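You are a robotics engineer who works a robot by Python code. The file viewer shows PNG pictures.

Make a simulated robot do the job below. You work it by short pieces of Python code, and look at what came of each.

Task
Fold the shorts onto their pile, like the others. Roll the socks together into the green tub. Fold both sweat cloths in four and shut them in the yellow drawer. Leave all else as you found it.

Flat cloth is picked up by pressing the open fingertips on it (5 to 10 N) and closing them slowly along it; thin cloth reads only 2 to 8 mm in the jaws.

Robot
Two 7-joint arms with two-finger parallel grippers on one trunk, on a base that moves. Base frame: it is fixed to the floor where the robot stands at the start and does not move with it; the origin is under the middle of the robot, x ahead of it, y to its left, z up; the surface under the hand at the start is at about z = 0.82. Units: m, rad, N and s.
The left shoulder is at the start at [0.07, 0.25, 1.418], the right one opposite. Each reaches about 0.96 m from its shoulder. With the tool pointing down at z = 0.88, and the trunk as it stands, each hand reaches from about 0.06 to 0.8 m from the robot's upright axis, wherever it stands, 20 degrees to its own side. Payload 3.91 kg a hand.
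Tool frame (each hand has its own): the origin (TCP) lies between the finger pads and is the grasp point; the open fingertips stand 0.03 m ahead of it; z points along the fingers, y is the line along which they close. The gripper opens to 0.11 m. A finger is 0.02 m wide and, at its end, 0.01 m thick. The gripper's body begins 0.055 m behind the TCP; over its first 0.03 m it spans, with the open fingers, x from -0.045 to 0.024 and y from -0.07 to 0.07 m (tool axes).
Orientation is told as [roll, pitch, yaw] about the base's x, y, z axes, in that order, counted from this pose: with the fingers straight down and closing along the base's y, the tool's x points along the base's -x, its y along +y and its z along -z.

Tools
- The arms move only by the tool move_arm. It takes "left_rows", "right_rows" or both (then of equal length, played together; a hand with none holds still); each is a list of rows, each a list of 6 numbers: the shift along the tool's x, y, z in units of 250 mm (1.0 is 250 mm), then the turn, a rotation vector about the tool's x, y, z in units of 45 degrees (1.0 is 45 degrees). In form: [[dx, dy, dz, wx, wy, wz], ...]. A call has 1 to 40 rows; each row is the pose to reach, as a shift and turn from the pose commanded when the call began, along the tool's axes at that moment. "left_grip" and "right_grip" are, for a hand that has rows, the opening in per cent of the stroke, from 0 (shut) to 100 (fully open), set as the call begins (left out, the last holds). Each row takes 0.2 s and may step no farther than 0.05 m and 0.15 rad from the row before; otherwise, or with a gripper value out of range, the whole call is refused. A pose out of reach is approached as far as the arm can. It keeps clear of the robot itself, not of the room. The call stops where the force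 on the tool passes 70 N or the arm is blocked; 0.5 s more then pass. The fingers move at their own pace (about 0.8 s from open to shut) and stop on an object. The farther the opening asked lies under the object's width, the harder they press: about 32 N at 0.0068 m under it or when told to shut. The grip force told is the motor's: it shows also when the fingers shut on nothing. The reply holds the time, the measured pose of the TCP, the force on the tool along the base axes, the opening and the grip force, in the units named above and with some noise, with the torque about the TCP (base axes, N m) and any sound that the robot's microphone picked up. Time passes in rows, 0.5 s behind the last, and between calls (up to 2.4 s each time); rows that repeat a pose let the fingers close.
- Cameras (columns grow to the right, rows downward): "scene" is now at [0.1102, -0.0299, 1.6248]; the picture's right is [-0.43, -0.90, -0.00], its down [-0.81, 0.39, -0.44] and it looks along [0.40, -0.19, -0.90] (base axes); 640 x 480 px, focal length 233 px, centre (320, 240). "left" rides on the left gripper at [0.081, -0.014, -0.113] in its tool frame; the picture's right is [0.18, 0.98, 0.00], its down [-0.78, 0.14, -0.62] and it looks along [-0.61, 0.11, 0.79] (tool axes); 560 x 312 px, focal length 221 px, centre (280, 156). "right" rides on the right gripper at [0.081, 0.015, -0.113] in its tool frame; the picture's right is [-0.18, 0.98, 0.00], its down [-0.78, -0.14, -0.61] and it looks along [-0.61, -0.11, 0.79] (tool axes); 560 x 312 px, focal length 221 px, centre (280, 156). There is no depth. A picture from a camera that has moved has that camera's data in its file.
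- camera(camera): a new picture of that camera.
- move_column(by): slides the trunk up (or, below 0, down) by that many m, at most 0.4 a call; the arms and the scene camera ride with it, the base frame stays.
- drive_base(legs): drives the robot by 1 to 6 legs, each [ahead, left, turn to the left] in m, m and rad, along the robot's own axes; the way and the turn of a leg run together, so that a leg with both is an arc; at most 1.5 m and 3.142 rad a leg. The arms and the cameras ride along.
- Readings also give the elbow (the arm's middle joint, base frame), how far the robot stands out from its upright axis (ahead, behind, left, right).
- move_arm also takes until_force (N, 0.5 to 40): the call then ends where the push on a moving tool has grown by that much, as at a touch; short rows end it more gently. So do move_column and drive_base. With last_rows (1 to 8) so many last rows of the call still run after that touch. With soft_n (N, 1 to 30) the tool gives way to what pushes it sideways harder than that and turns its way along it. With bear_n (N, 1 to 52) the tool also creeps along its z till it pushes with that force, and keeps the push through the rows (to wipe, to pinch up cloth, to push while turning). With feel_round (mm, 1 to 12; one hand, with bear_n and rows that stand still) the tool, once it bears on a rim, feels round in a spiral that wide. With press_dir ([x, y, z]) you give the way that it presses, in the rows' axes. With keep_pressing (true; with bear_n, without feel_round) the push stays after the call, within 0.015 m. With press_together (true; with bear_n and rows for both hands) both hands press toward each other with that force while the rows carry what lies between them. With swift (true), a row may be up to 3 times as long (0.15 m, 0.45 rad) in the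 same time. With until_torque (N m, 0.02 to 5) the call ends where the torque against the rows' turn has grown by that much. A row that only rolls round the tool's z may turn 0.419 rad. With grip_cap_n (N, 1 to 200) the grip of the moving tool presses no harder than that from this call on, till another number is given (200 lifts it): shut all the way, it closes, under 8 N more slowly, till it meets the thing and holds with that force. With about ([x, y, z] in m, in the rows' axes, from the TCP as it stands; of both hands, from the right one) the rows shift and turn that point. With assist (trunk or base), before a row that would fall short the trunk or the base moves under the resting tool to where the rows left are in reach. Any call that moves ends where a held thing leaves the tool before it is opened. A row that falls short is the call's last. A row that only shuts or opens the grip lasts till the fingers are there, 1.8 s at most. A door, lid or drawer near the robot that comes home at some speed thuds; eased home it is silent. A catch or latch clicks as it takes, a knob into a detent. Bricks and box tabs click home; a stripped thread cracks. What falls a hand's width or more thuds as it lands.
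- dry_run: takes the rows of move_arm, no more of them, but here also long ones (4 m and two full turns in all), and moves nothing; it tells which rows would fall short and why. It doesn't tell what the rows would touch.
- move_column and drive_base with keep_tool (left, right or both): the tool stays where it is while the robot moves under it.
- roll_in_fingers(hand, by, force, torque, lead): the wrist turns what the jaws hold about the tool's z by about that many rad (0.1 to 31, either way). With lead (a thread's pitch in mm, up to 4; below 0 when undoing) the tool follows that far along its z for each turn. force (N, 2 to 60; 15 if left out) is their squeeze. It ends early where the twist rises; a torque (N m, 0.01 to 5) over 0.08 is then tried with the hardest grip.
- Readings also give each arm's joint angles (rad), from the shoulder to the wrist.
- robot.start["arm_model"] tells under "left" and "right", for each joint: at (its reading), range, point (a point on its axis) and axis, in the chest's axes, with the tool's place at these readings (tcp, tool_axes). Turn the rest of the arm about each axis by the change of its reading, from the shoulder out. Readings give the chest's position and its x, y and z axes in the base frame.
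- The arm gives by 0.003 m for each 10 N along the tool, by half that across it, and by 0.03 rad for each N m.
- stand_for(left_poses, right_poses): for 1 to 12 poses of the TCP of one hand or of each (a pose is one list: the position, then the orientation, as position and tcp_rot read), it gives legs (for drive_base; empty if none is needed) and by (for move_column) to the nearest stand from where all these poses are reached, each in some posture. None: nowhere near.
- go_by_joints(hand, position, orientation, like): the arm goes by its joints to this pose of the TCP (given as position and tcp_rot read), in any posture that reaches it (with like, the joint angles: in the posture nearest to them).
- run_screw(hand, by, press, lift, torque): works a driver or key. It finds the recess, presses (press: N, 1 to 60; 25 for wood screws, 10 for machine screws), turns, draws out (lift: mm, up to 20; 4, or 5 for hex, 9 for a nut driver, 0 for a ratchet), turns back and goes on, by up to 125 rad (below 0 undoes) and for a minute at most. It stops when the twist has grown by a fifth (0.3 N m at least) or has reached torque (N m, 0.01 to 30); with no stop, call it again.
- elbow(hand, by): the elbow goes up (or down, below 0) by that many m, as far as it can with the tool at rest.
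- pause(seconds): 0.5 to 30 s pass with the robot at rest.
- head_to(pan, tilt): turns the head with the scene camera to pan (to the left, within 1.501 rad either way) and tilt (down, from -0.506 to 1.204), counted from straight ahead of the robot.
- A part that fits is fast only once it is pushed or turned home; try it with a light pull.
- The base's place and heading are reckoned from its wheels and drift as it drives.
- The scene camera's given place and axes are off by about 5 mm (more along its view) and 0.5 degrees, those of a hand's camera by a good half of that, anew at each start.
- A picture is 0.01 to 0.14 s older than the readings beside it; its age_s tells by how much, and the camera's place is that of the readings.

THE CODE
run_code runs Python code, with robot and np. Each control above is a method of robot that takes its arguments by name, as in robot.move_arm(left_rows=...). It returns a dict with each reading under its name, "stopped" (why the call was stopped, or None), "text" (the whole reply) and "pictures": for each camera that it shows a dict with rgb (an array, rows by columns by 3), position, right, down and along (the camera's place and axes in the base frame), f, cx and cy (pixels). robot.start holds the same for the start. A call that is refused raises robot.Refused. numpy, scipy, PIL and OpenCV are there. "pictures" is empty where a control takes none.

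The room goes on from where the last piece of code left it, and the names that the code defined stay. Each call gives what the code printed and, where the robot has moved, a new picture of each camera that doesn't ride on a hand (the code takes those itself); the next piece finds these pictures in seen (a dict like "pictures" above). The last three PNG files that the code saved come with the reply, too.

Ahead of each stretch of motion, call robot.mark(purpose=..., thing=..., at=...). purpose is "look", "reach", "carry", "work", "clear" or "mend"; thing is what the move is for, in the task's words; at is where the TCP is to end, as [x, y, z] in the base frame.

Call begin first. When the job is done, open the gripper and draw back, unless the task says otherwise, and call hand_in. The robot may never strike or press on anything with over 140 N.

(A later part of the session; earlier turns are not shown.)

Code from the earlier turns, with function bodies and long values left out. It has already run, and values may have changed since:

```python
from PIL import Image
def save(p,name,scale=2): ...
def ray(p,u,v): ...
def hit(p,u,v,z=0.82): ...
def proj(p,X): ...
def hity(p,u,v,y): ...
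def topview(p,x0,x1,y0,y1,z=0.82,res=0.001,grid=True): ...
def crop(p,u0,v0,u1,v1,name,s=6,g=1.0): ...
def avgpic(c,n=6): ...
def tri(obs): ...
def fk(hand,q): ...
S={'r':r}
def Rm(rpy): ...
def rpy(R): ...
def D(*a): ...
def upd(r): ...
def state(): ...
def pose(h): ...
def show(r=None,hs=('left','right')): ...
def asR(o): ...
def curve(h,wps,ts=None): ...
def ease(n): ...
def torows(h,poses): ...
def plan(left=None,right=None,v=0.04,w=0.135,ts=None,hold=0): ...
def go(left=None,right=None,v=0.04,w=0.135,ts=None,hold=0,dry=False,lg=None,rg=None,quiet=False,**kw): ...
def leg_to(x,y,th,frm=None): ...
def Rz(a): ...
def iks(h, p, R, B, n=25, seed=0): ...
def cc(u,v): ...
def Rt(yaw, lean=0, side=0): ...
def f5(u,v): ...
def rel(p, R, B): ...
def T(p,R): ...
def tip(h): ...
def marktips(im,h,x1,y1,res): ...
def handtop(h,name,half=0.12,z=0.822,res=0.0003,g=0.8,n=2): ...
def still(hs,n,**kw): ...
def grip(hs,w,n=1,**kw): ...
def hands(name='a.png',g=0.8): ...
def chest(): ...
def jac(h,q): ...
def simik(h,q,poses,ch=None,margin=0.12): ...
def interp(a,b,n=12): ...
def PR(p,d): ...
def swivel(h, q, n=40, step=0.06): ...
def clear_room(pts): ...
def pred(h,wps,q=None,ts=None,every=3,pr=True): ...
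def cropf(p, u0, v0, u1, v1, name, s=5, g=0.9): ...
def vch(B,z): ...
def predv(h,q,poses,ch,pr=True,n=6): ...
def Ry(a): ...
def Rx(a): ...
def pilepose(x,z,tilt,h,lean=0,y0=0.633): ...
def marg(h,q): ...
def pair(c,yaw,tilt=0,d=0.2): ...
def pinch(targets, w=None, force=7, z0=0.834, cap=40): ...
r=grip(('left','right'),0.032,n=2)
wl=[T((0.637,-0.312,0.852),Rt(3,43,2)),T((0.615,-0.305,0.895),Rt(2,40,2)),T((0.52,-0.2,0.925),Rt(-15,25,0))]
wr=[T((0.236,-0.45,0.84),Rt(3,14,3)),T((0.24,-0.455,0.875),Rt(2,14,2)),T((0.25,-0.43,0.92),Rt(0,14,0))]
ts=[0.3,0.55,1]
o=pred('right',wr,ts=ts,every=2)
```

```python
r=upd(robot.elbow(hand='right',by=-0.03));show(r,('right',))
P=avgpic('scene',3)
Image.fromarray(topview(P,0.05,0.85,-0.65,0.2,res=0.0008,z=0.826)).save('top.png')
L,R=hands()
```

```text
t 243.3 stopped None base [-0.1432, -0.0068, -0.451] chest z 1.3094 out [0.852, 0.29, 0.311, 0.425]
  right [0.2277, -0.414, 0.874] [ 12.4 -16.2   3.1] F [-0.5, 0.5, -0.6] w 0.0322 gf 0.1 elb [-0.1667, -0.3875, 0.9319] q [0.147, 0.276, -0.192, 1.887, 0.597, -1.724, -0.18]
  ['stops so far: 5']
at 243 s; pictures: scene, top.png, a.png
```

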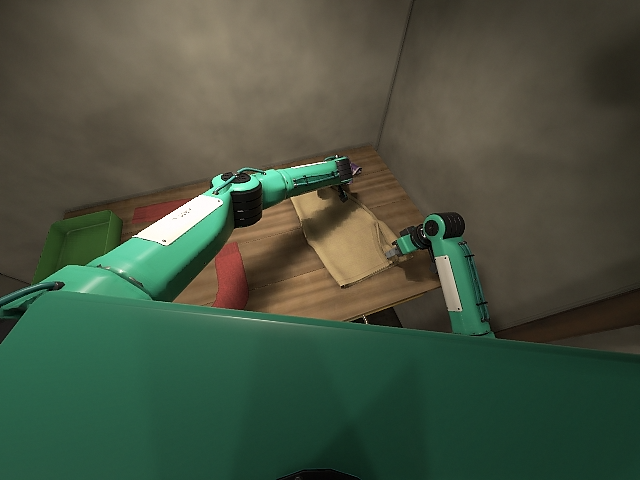

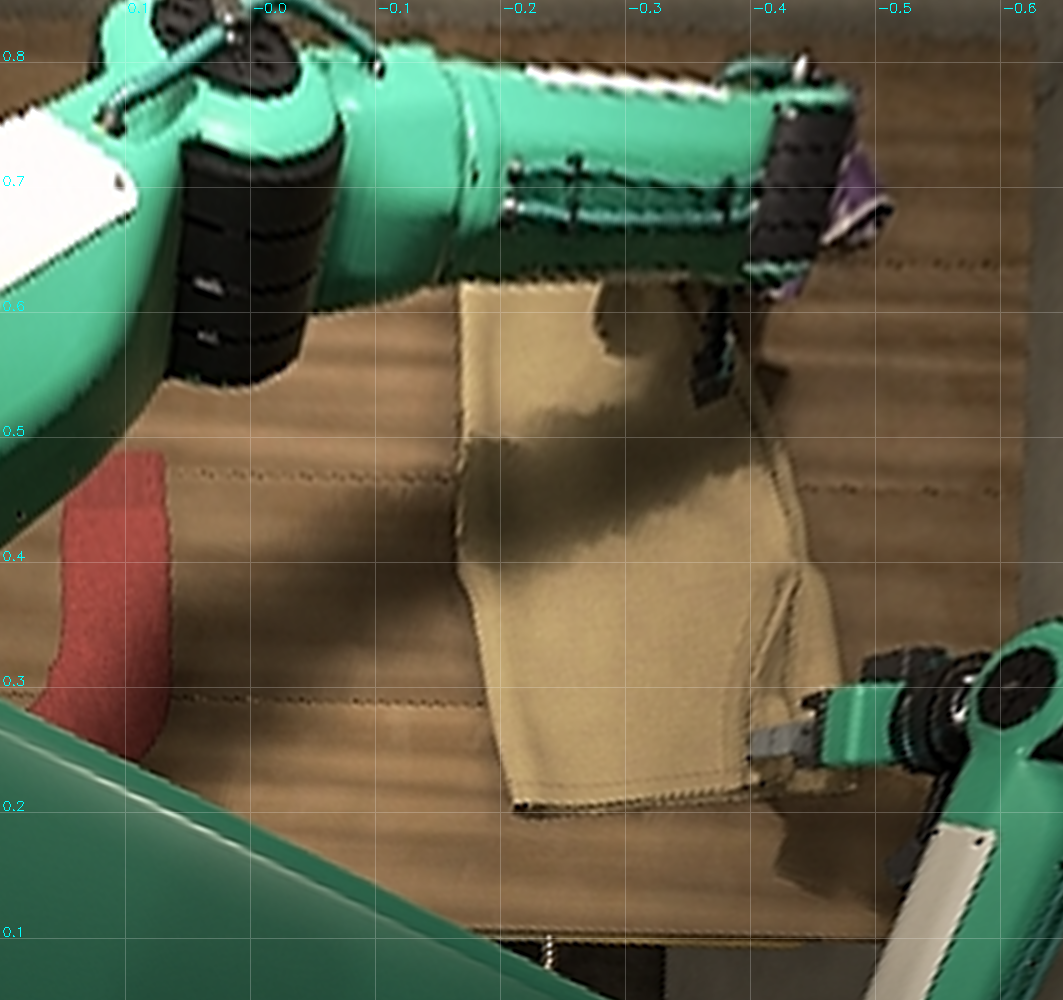

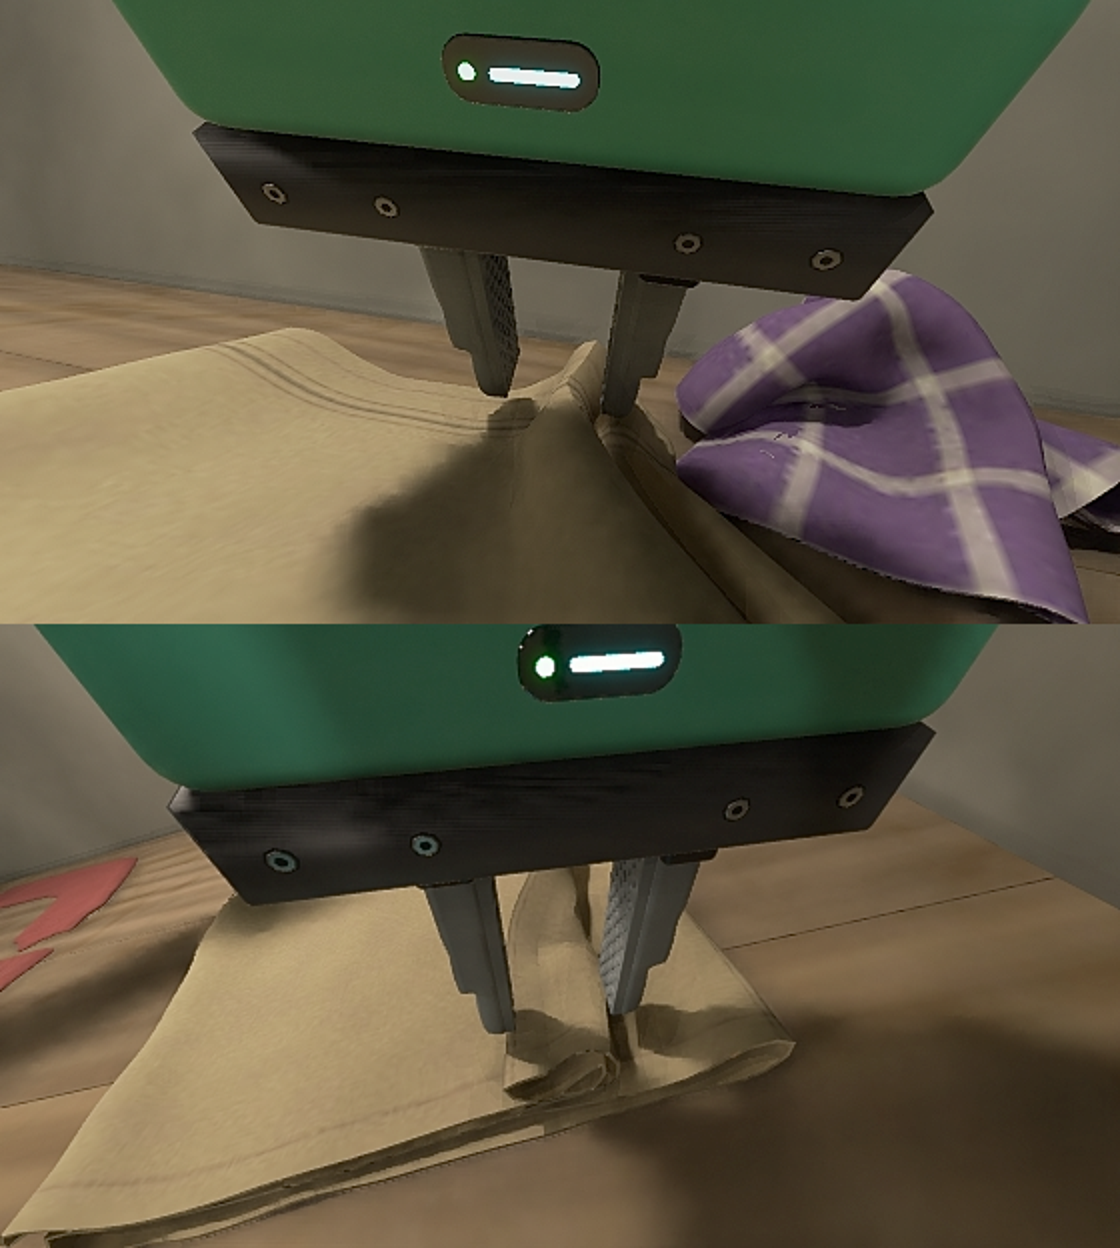

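```python
Rb=Rt(3,4,-8)
wr=[T((0.237,-0.398,0.842),Rt(3,8,0)),T((0.238,-0.402,0.833),Rb)]
go(right=wr,v=0.015,quiet=True);print(tip('right'))
wl=[T((0.637,-0.31,0.852),Rt(3,43,2)),T((0.615,-0.305,0.895),Rt(2,40,2)),T((0.52,-0.2,0.925),Rt(-15,25,0))]
wr=[T((0.238,-0.468,0.833),Rb),T((0.245,-0.465,0.87),Rt(2,8,-4)),T((0.27,-0.42,0.915),Rt(5,14,0))]
ts=[0.4,0.62,1]
o=pred('right',wr,ts=ts,every=2)
if min(clear_room(a[1]) for a in o)>0.05:
    go(wl,wr,ts=ts,v=0.03)
    P=avgpic('scene',3)
    Image.fromarray(topview(P,0.05,0.85,-0.65,0.2,res=0.0008,z=0.826)).save('top.png')
    L,R=hands()
```

```text
[ 0.24   -0.4018  0.8329]
   right [ 0.236 -0.425  0.863] q [ 0.25  0.3  -0.43  1.83  0.24 -1.85 -0.04] elb [-0.13 -0.41  0.94] gap 0.104 err 0.000 0.000
   right [ 0.238 -0.464  0.882] q [ 0.27  0.34 -0.34  1.83  0.34 -1.83 -0.09] elb [-0.13 -0.43  0.95] gap 0.086 err 0.000 0.000
   right [ 0.256 -0.435  0.936] q [ 0.31  0.29 -0.3   1.92  0.43 -1.88 -0.09] elb [-0.11 -0.42  0.95] gap 0.094 err 0.000 0.000
   right [ 0.263 -0.421  0.944] q [ 0.32  0.27 -0.31  1.93  0.43 -1.89 -0.08] elb [-0.11 -0.41  0.95] gap 0.100 err 0.000 0.000
t 250.2 stopped None base [-0.1432, -0.0068, -0.451] chest z 1.3083 out [0.694, 0.29, 0.489, 0.42]
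  left [0.5083, -0.1985, 0.9521] [  0.3 -25.  -14.8] F [0.5, 0.0, 0.5] w 0.0315 gf 0.1 elb [0.413, 0.1883, 1.1931] q [1.246, 0.483, -1.593, 1.59, 0.836, -1.323, 1.419]
  right [0.2633, -0.4195, 0.9411] [  0.2 -14.    4.9] F [0.2, 0.2, 0.2] w 0.032 gf 0.0 elb [-0.1088, -0.4098, 0.9455] q [0.312, 0.264, -0.3, 1.937, 0.426, -1.888, -0.087]
  ["left joints allow a turn about the tool's z of: [4.712, -2.618]", "right joints allow a turn about the tool's z of: [1.571, -3.491]", 'stops so far: 5']
at 250 s; pictures: scene, top.png, a.png
```

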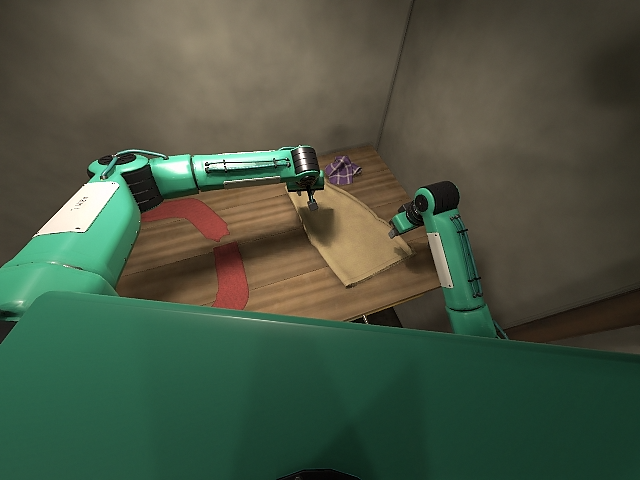

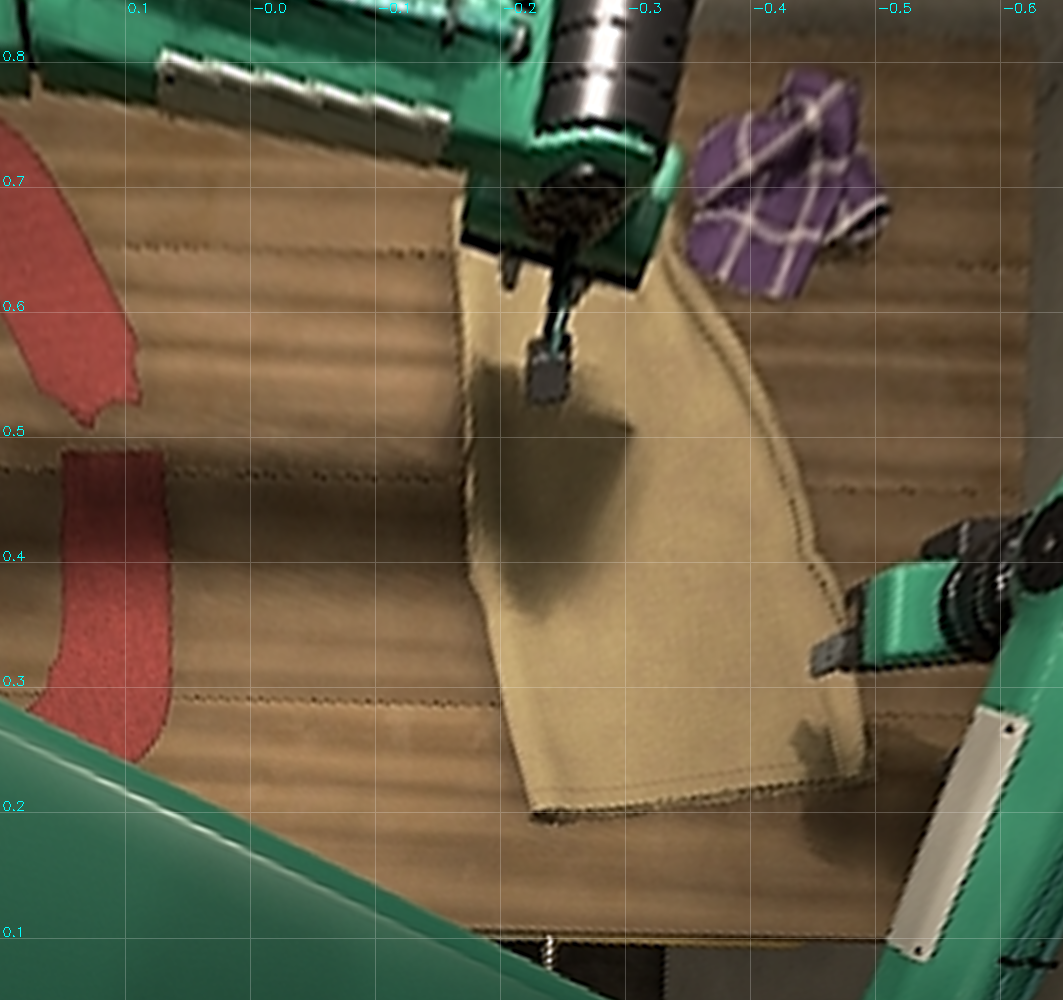

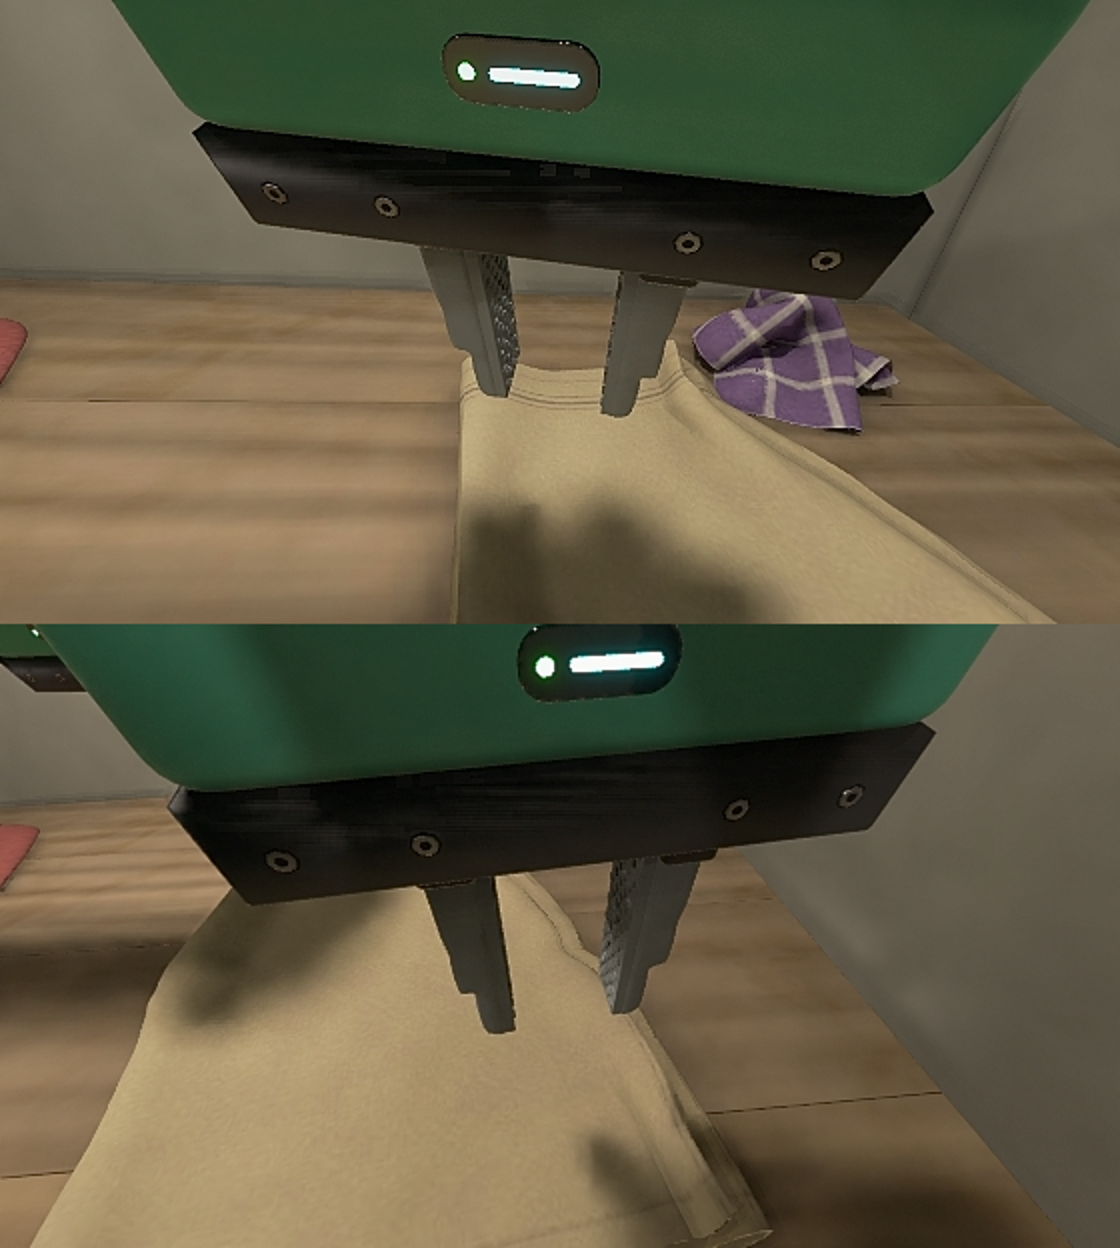

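```python
robot.mark(purpose="reach",thing="the shorts' middle line",at=[0.402,-0.21,0.856])
wl=[T((0.45,-0.19,0.91),Rt(-50,12)),T((0.402,-0.21,0.862),Rt(-85))]
wr=[T((0.36,-0.40,0.905),Rt(50,5)),T((0.418,-0.392,0.862),Rt(95))]
ts=[0.5,1.0]
o=pred('right',wr,ts=ts,every=3)
r=go(left=wl,right=wr,ts=ts,dry=True)
if 'every row' in r['text'] and min(clear_room(a[1]) for a in o)>0.05:
    go(left=wl,right=wr,ts=ts,lg=0.09,rg=0.09)
    P=avgpic('scene',3)
    Image.fromarray(topview(P,0.05,0.85,-0.65,0.1,res=0.0008,z=0.828)).save('top.png')
    handtop('left','a.png',half=0.16,z=0.828,res=0.0004);handtop('right','b.png',half=0.16,z=0.828,res=0.0004);
```

```text
right [ 0.272 -0.418  0.941] q [ 0.34  0.27 -0.32  1.9   0.44 -1.88 -0.13] elb [-0.1  -0.42  0.95] gap 0.099 err 0.000 0.000
   right [ 0.321 -0.409  0.939] q [ 0.51  0.27 -0.45  1.71  0.54 -1.88 -0.42] elb [-0.05 -0.44  0.98] gap 0.078 err 0.000 0.000
   right [ 0.36  -0.402  0.935] q [ 0.65  0.25 -0.58  1.52  0.62 -1.87 -0.74] elb [-0.   -0.45  1.01] gap 0.078 err 0.000 0.000
   right [ 0.392 -0.396  0.92 ] q [ 0.75  0.23 -0.7   1.36  0.66 -1.8  -1.08] elb [ 0.03 -0.45  1.03] gap 0.088 err 0.000 0.000
   right [ 0.415 -0.392  0.896] q [ 0.82  0.2  -0.81  1.22  0.69 -1.71 -1.41] elb [ 0.05 -0.45  1.05] gap 0.103 err 0.000 0.000
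   right [ 0.418 -0.392  0.892] q [ 0.82  0.2  -0.82  1.2   0.69 -1.7  -1.46] elb [ 0.05 -0.45  1.05] gap 0.104 err 0.000 0.000
14 rows: every row is in reach
t 253.9 stopped None base [-0.1432, -0.0068, -0.451] chest z 1.3081 out [0.735, 0.29, 0.458, 0.403]
  left [0.4005, -0.209, 0.8942] [  0.2   0.  -85.1] F [-0.1, 0.1, -0.2] w 0.0906 gf 0.0 elb [0.4112, 0.1499, 1.1959] q [1.272, 0.386, -1.735, 1.539, 1.286, -1.292, 0.185]
  right [0.4172, -0.3939, 0.8937] [ 0.2  0.1 94.8] F [-0.3, -0.3, -0.4] w 0.0903 gf 0.0 elb [0.0479, -0.4546, 1.0519] q [0.826, 0.204, -0.827, 1.211, 0.691, -1.709, -1.45]
  ["left joints allow a turn about the tool's z of: [3.142, -3.665]", "right joints allow a turn about the tool's z of: [3.665, -1.745]", 'stops so far: 5']
at 254 s; pictures: scene, top.png, a.png, b.png
```

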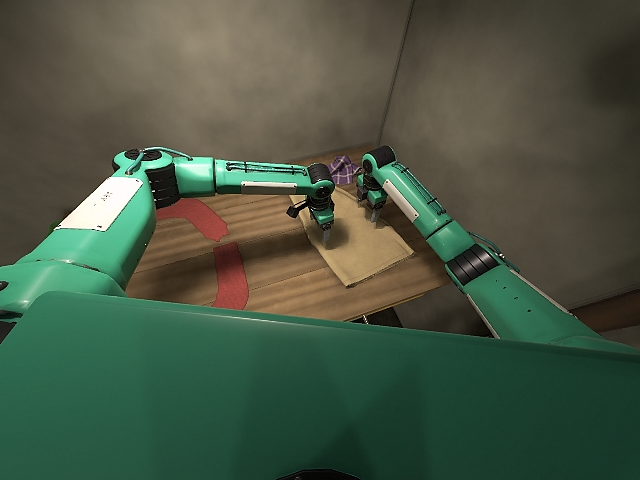

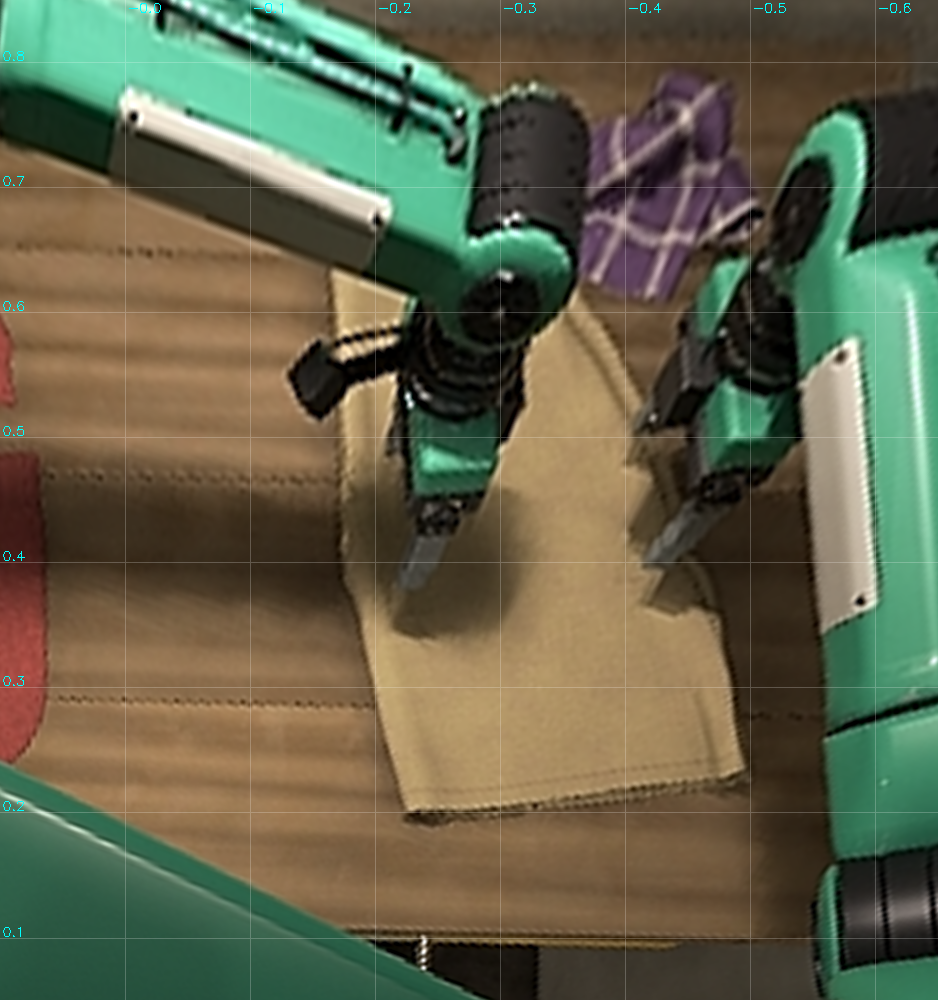

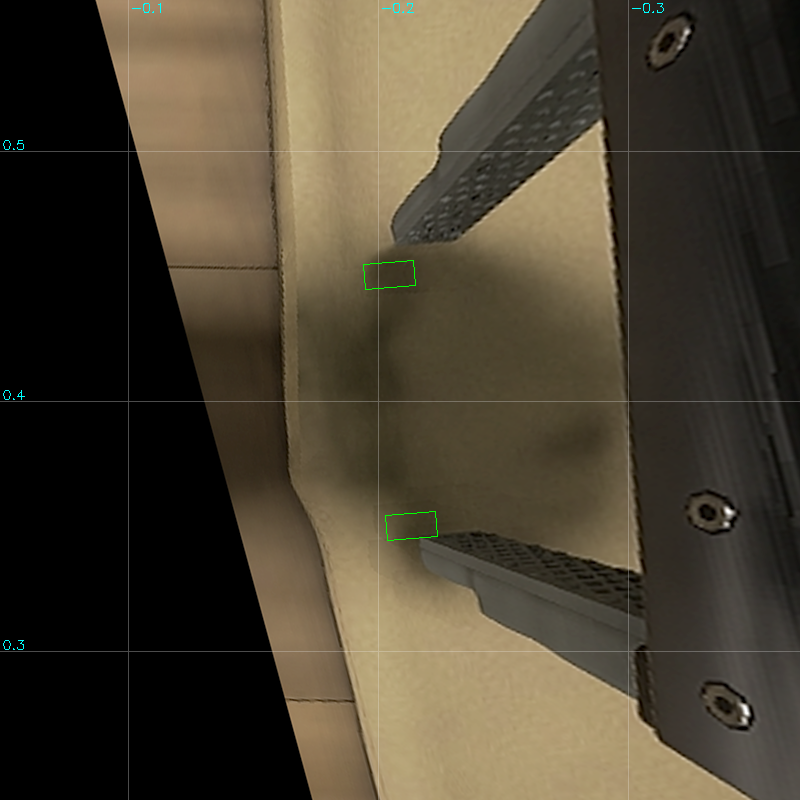

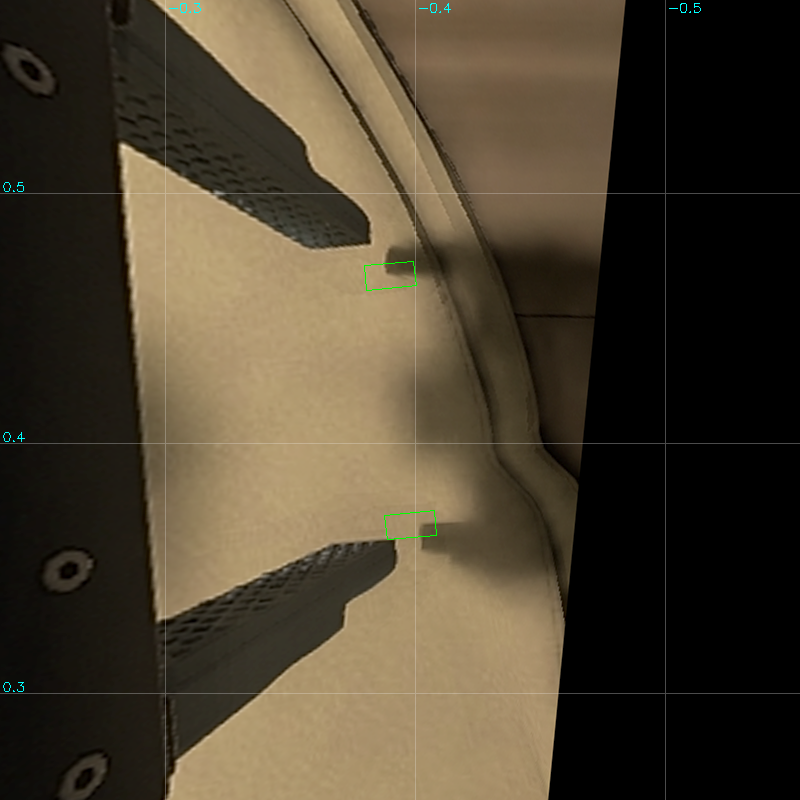

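```python
def resq(hs):
    r=S['r']; weak=tuple(h for h in hs if r[h+'_finger_force']<27 and r[h+'_grip_width']>0.0036)
    if weak:
        grip(weak,0.0032,n=1,grip_cap_n=200); r=grip(weak,0,n=1); show(r,weak)
robot.mark(purpose="work",thing="pinch up the shorts' middle line",at=[0.399,-0.204,0.855])
pinch({'left':((0.399,-0.204),Rt(-85)),'right':((0.415,-0.392),Rt(95))},force=9,z0=0.833)
resq(('left','right'))
L,R=hands()
```

```text
pressed [(array([ 0.3985, -0.2011,  0.8238]), [0.1, 1.0, 7.8]), (array([ 0.4158, -0.393 ,  0.8239]), [0.1, -0.9, 9.8])]
t 259.6 stopped None base [-0.1432, -0.0069, -0.451] chest z 1.3111 out [0.731, 0.29, 0.455, 0.398]
  left [0.3989, -0.2013, 0.8556] [ -0.1  -0.2 -85. ] F [1.3, -1.7, 9.1] w 0.0078 gf 30.3 elb [0.4039, 0.1453, 1.1758] q [1.215, 0.374, -1.759, 1.484, 1.248, -1.229, 0.166]
  right [0.4155, -0.3902, 0.8556] [-0.6 -0.2 95.5] F [1.4, 0.0, 9.7] w 0.0079 gf 26.5 elb [0.0443, -0.4438, 1.044] q [0.792, 0.192, -0.845, 1.147, 0.672, -1.613, -1.485]
  ["left joints allow a turn about the tool's z of: [3.142, -2.967]", "right joints allow a turn about the tool's z of: [3.84, -1.571]", 'stops so far: 5']
t 261.3 stopped None base [-0.1432, -0.0068, -0.451] chest z 1.3111 out [0.731, 0.29, 0.455, 0.399]
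  right [0.4157, -0.3908, 0.8576] [-0.6 -0.2 95.6] F [0.7, 0.2, 0.9] w 0.0072 gf 25.9 elb [0.0443, -0.4438, 1.044] q [0.792, 0.192, -0.845, 1.152, 0.674, -1.618, -1.484]
  ["right joints allow a turn about the tool's z of: [3.84, -1.571]", 'stops so far: 5']
at 261 s; pictures: scene, a.png
```

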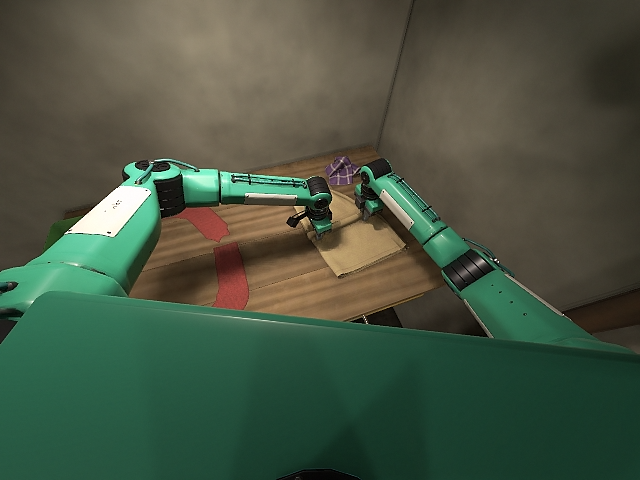

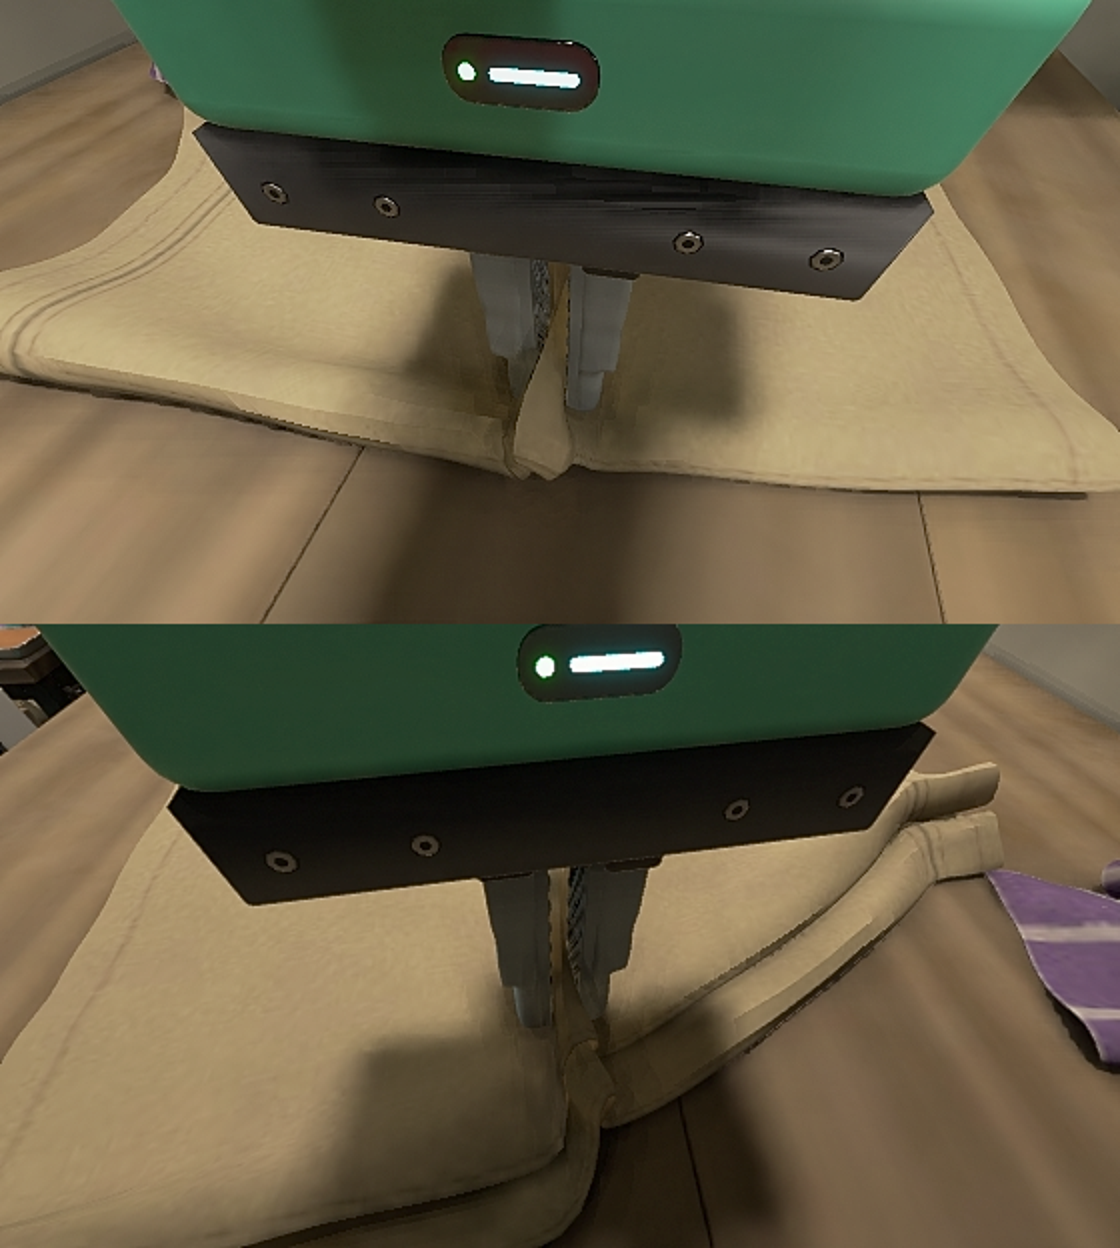

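```python
def pairp(c,yaw,tilt=0,lean=0,d=0.19):
    Q=Rz(np.radians(yaw)); c=np.array(c,float); M=Q@Ry(-tilt)@Rx(lean)
    return T(c+Q@[0,d/2,0],M@Rt(-90)),T(c-Q@[0,d/2,0],M@Rt(90))
print(np.linalg.norm(tip('left')-tip('right')))
c0,Q0=chest(); ch1=(c0+[0,0,0.12],Q0)
lift=pairp((0.44,-0.24,1.115),5,8,0)
B3=(-0.06,-0.03,np.radians(50)); ch3=vch(B3,1.43)
b=S['r']['robot x, y, heading']
def fwd(pr):
    Q=Rz(B3[2]-b[2]); return (Q@(pr[0]-[b[0],b[1],0])+[B3[0],B3[1],0],Q@pr[1])
for i,h in enumerate(('left','right')):
    p0,Ra=pose(h)
    o=predv(h,S['r'][h+'_joint angles'],[(p0+[0,0,0.12],Ra),lift[i]],ch1)
    st=fwd(lift[i]); print('after turn',(st[0]+0.03*st[1][:,2]))
    ps=[st]+[pairp(*a)[i] for a in [((0.34,0.50,1.115),45,12,5),((0.405,0.545,1.085),0,18,10),((0.31,0.545,0.98),0,26,12),((0.188,0.545,0.868),0,38,14)]]
    predv(h,o[-1][0],ps,ch3)
```

```text
0.18992484142398308
   left [ 0.428 -0.146  1.145] q [ 1.47  0.57 -1.7   1.81  1.3  -1.45  0.24] elb [0.43 0.22 1.39] mingap 0.388 err 0.000 0.000
after turn [0.215  0.4936 1.115 ]
   left [0.27  0.561 1.144] q [ 1.51  0.48 -1.74  1.53  1.29 -1.33 -0.54] elb [-0.11  0.57  1.4 ] mingap 1.052 err 0.000 0.000
   left [0.396 0.635 1.113] q [ 1.42  0.24 -1.7   0.95  1.39 -1.03 -1.63] elb [-0.02  0.53  1.37] mingap 1.046 err 0.000 0.000
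   left [0.297 0.634 1.006] q [ 1.27  0.5  -1.78  1.27  1.12 -0.73 -1.39] elb [-0.12  0.56  1.32] mingap 1.054 err 0.000 0.000
   left [0.17  0.633 0.891] q [ 0.95  0.74 -1.69  1.36  0.61 -0.35 -1.11] elb [-0.24  0.54  1.25] mingap 1.060 err 0.000 0.000
   right [ 0.444 -0.335  1.145] q [ 0.92  0.14 -0.78  1.39  0.71 -1.84 -1.32] elb [ 0.09 -0.44  1.2 ] mingap 0.106 err 0.000 0.000
after turn [0.4026 0.4633 1.115 ]
   right [0.405 0.427 1.144] q [ 0.79  0.15 -0.66  1.56  0.54 -1.87 -0.77] elb [0.4  0.06 1.16] mingap 0.611 err 0.000 0.000
   right [0.396 0.445 1.113] q [ 0.71  0.02 -0.65  1.5   0.14 -1.86 -0.11] elb [0.34 0.07 1.14] mingap 0.613 err 0.000 0.000
   right [0.297 0.444 1.006] q [ 0.54 -0.05 -0.87  1.46 -0.09 -1.69  0.08] elb [0.29 0.05 1.1 ] mingap 0.604 err 0.000 0.000
   right [0.17  0.443 0.891] q [ 0.42 -0.22 -1.14  1.12 -0.4  -1.53  0.37] elb [0.2  0.06 1.08] mingap 0.602 err 0.000 0.000
at 261 s; pictures: none, as the robot has not moved
```

```python
robot.mark(purpose="carry",thing="the shorts to their pile",at=[0.17,0.635,0.89])
r=upd(robot.move_column(by=0.12));print(r['left_grip_width'],r['right_grip_width'])
r=go([lift[0]],[lift[1]],v=0.03)
if r['right_grip_width']>0.006:
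    r=upd(robot.drive_base(legs=[leg_to(*B3)],until_force=25));show()
P13=robot.camera(camera='scene')['pictures']['scene'];crop(P13,200,100,460,340,'b.png',4)
Image.fromarray(topview(P13,0.05,0.85,0.0,0.8,res=0.0008,z=0.845)).save('top.png')
```

```text
0.0077 0.0072
t 266.3 stopped None base [-0.1432, -0.0068, -0.451] chest z 1.4323 out [0.723, 0.29, 0.524, 0.375]
  left [0.4297, -0.1453, 1.1481] [  8.    0.1 -85.1] F [0.2, -1.1, -1.2] w 0.0077 gf 30.2 elb [0.4241, 0.2192, 1.3951] q [1.47, 0.579, -1.688, 1.819, 1.304, -1.457, 0.241]
  right [0.4423, -0.3351, 1.1467] [-8.1  0.1 94.9] F [0.2, 1.0, -0.6] w 0.0072 gf 25.4 elb [0.0828, -0.4445, 1.2031] q [0.918, 0.147, -0.785, 1.415, 0.703, -1.845, -1.306]
  ["left joints allow a turn about the tool's z of: [3.142, -2.793]", "right joints allow a turn about the tool's z of: [2.793, -1.92]", 'stops so far: 5']
t 277.6 stopped None base [-0.0601, -0.0325, 0.846] chest z 1.4325 out [0.723, 0.29, 0.525, 0.375]
  left [0.2301, 0.4805, 1.1465] [  8.4  -0.2 -11.1] F [-0.1, 0.3, -1.3] w 0.0075 gf 29.9 elb [-0.1208, 0.5766, 1.3968] q [1.468, 0.581, -1.689, 1.826, 1.293, -1.456, 0.241]
  right [0.415, 0.4434, 1.1453] [ -8.2   0.1 168.9] F [-1.0, 0.4, -1.6] w 0.0073 gf 25.3 elb [0.425, 0.0708, 1.2034] q [0.918, 0.147, -0.784, 1.417, 0.702, -1.845, -1.304]
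  ['stops so far: 5']
at 278 s; pictures: scene, b.png, top.png
```

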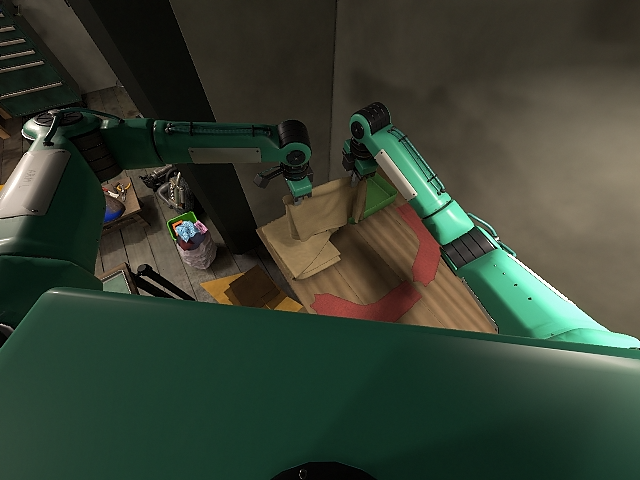

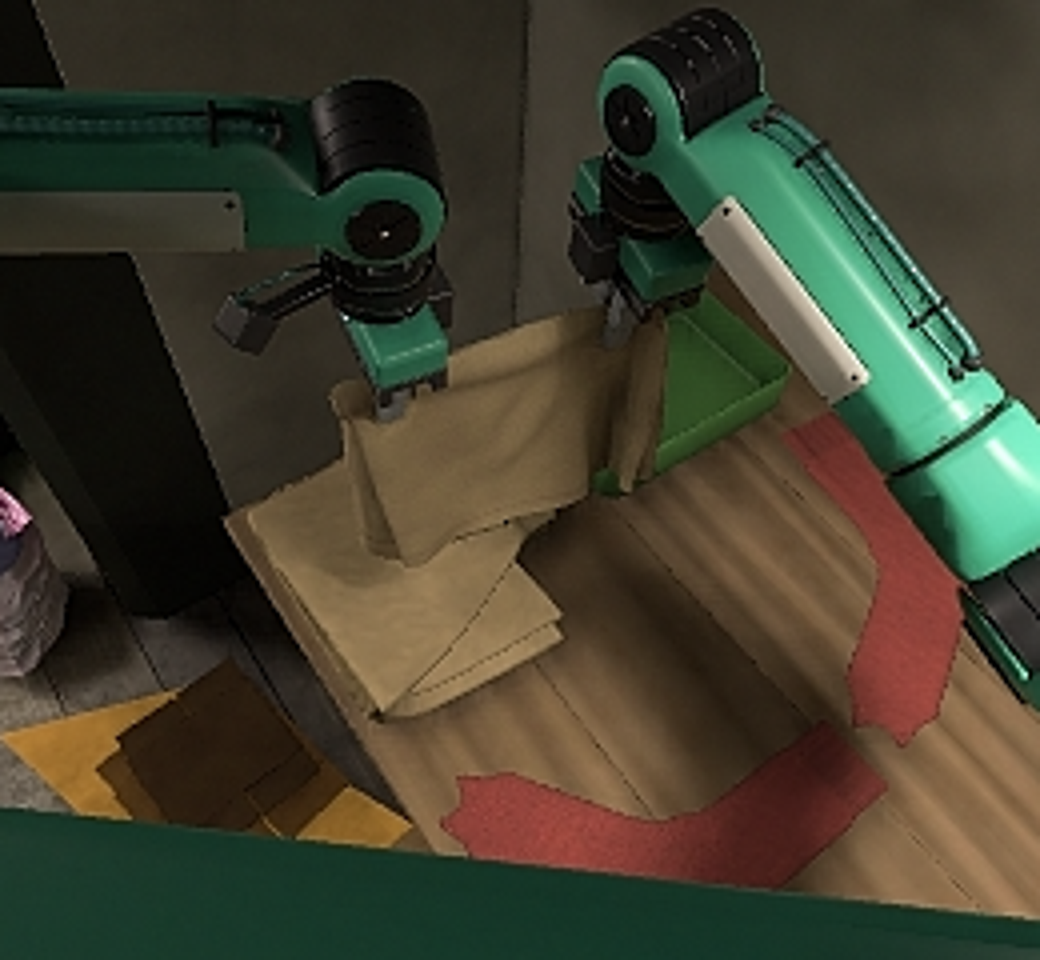

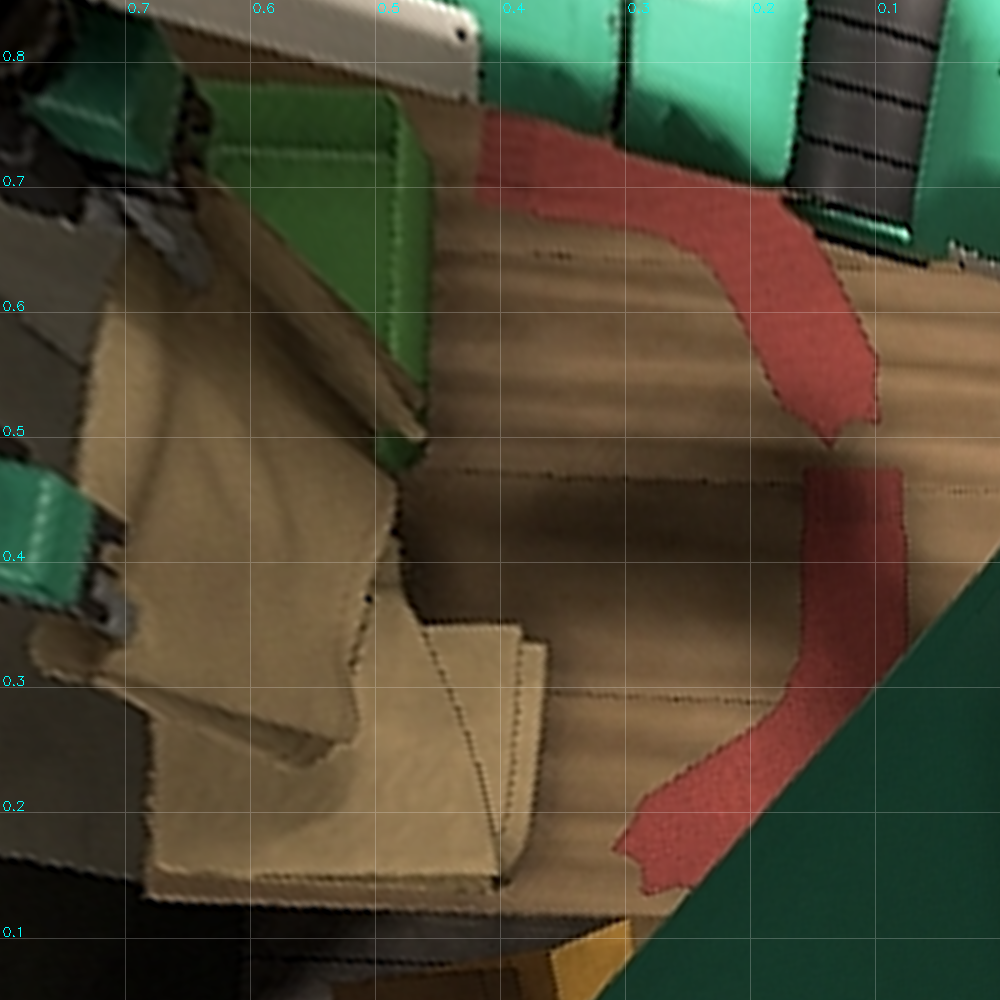

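```python
seq=[((0.335,0.475,1.115),60,10,2),((0.36,0.5,1.115),40,12,5),((0.395,0.525,1.108),18,15,8),((0.425,0.537,1.088),-1.5,18,10)]
ws=[pairp(*a) for a in seq]
r=go([w[0] for w in ws],[w[1] for w in ws],v=0.03,w=0.11)
P=robot.camera(camera='scene')['pictures']['scene'];crop(P,200,100,460,340,'b.png',4)
seq=[((0.39,0.538,1.04),-1.5,20,10),((0.30,0.538,0.965),-1.5,26,12),((0.188,0.536,0.868),-1.5,38,14)]
ws=[pairp(*a) for a in seq]
r=go([w[0] for w in ws],[w[1] for w in ws],dry=True)
if 'every row' in r['text'] and S['r']['right_grip_width']>0.006:
    r=go([w[0] for w in ws],[w[1] for w in ws],v=0.025)
    P=avgpic('scene',2);Image.fromarray(topview(P,0.05,0.6,0.25,0.8,res=0.0006,z=0.855)).save('top.png')
    L,R=hands()
```

```text
t 281.8 stopped None base [-0.0601, -0.0325, 0.846] chest z 1.4335 out [0.843, 0.29, 0.409, 0.321]
  left [0.4187, 0.628, 1.1143] [ 18.    9.5 -88.2] F [-0.7, -3.2, 0.1] w 0.0074 gf 29.4 elb [-0.0016, 0.5317, 1.3744] q [1.419, 0.253, -1.679, 0.97, 1.375, -1.037, -1.621]
  right [0.4154, 0.4354, 1.1157] [-18.3  -9.3  91.9] F [0.0, 3.3, -1.4] w 0.0073 gf 25.2 elb [0.3542, 0.0618, 1.1427] q [0.714, 0.017, -0.661, 1.508, 0.148, -1.864, -0.101]
  ["left joints allow a turn about the tool's z of: [1.222, -4.712]", "right joints allow a turn about the tool's z of: [1.222, -3.491]", 'stops so far: 5']
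10 rows: every row is in reach
t 286.6 stopped None base [-0.0601, -0.0325, 0.846] chest z 1.4317 out [0.674, 0.29, 0.598, 0.318]
  left [0.172, 0.6247, 0.8931] [ 39.2  10.9 -83.2] F [0.5, -0.3, 1.0] w 0.0074 gf 29.2 elb [-0.2499, 0.5409, 1.251] q [0.899, 0.796, -1.623, 1.422, 0.583, -0.353, -1.138]
  right [0.1661, 0.4374, 0.8928] [-38.7 -11.3  96.9] F [1.8, 1.0, 0.0] w 0.0073 gf 24.7 elb [0.2476, 0.0855, 1.1142] q [0.599, -0.202, -1.454, 1.105, -0.101, -1.602, 0.597]
  ["left joints allow a turn about the tool's z of: [3.491, -5.411]", "right joints allow a turn about the tool's z of: [0.175, -4.014]", 'stops so far: 5']
at 287 s; pictures: scene, b.png, top.png, a.png
```

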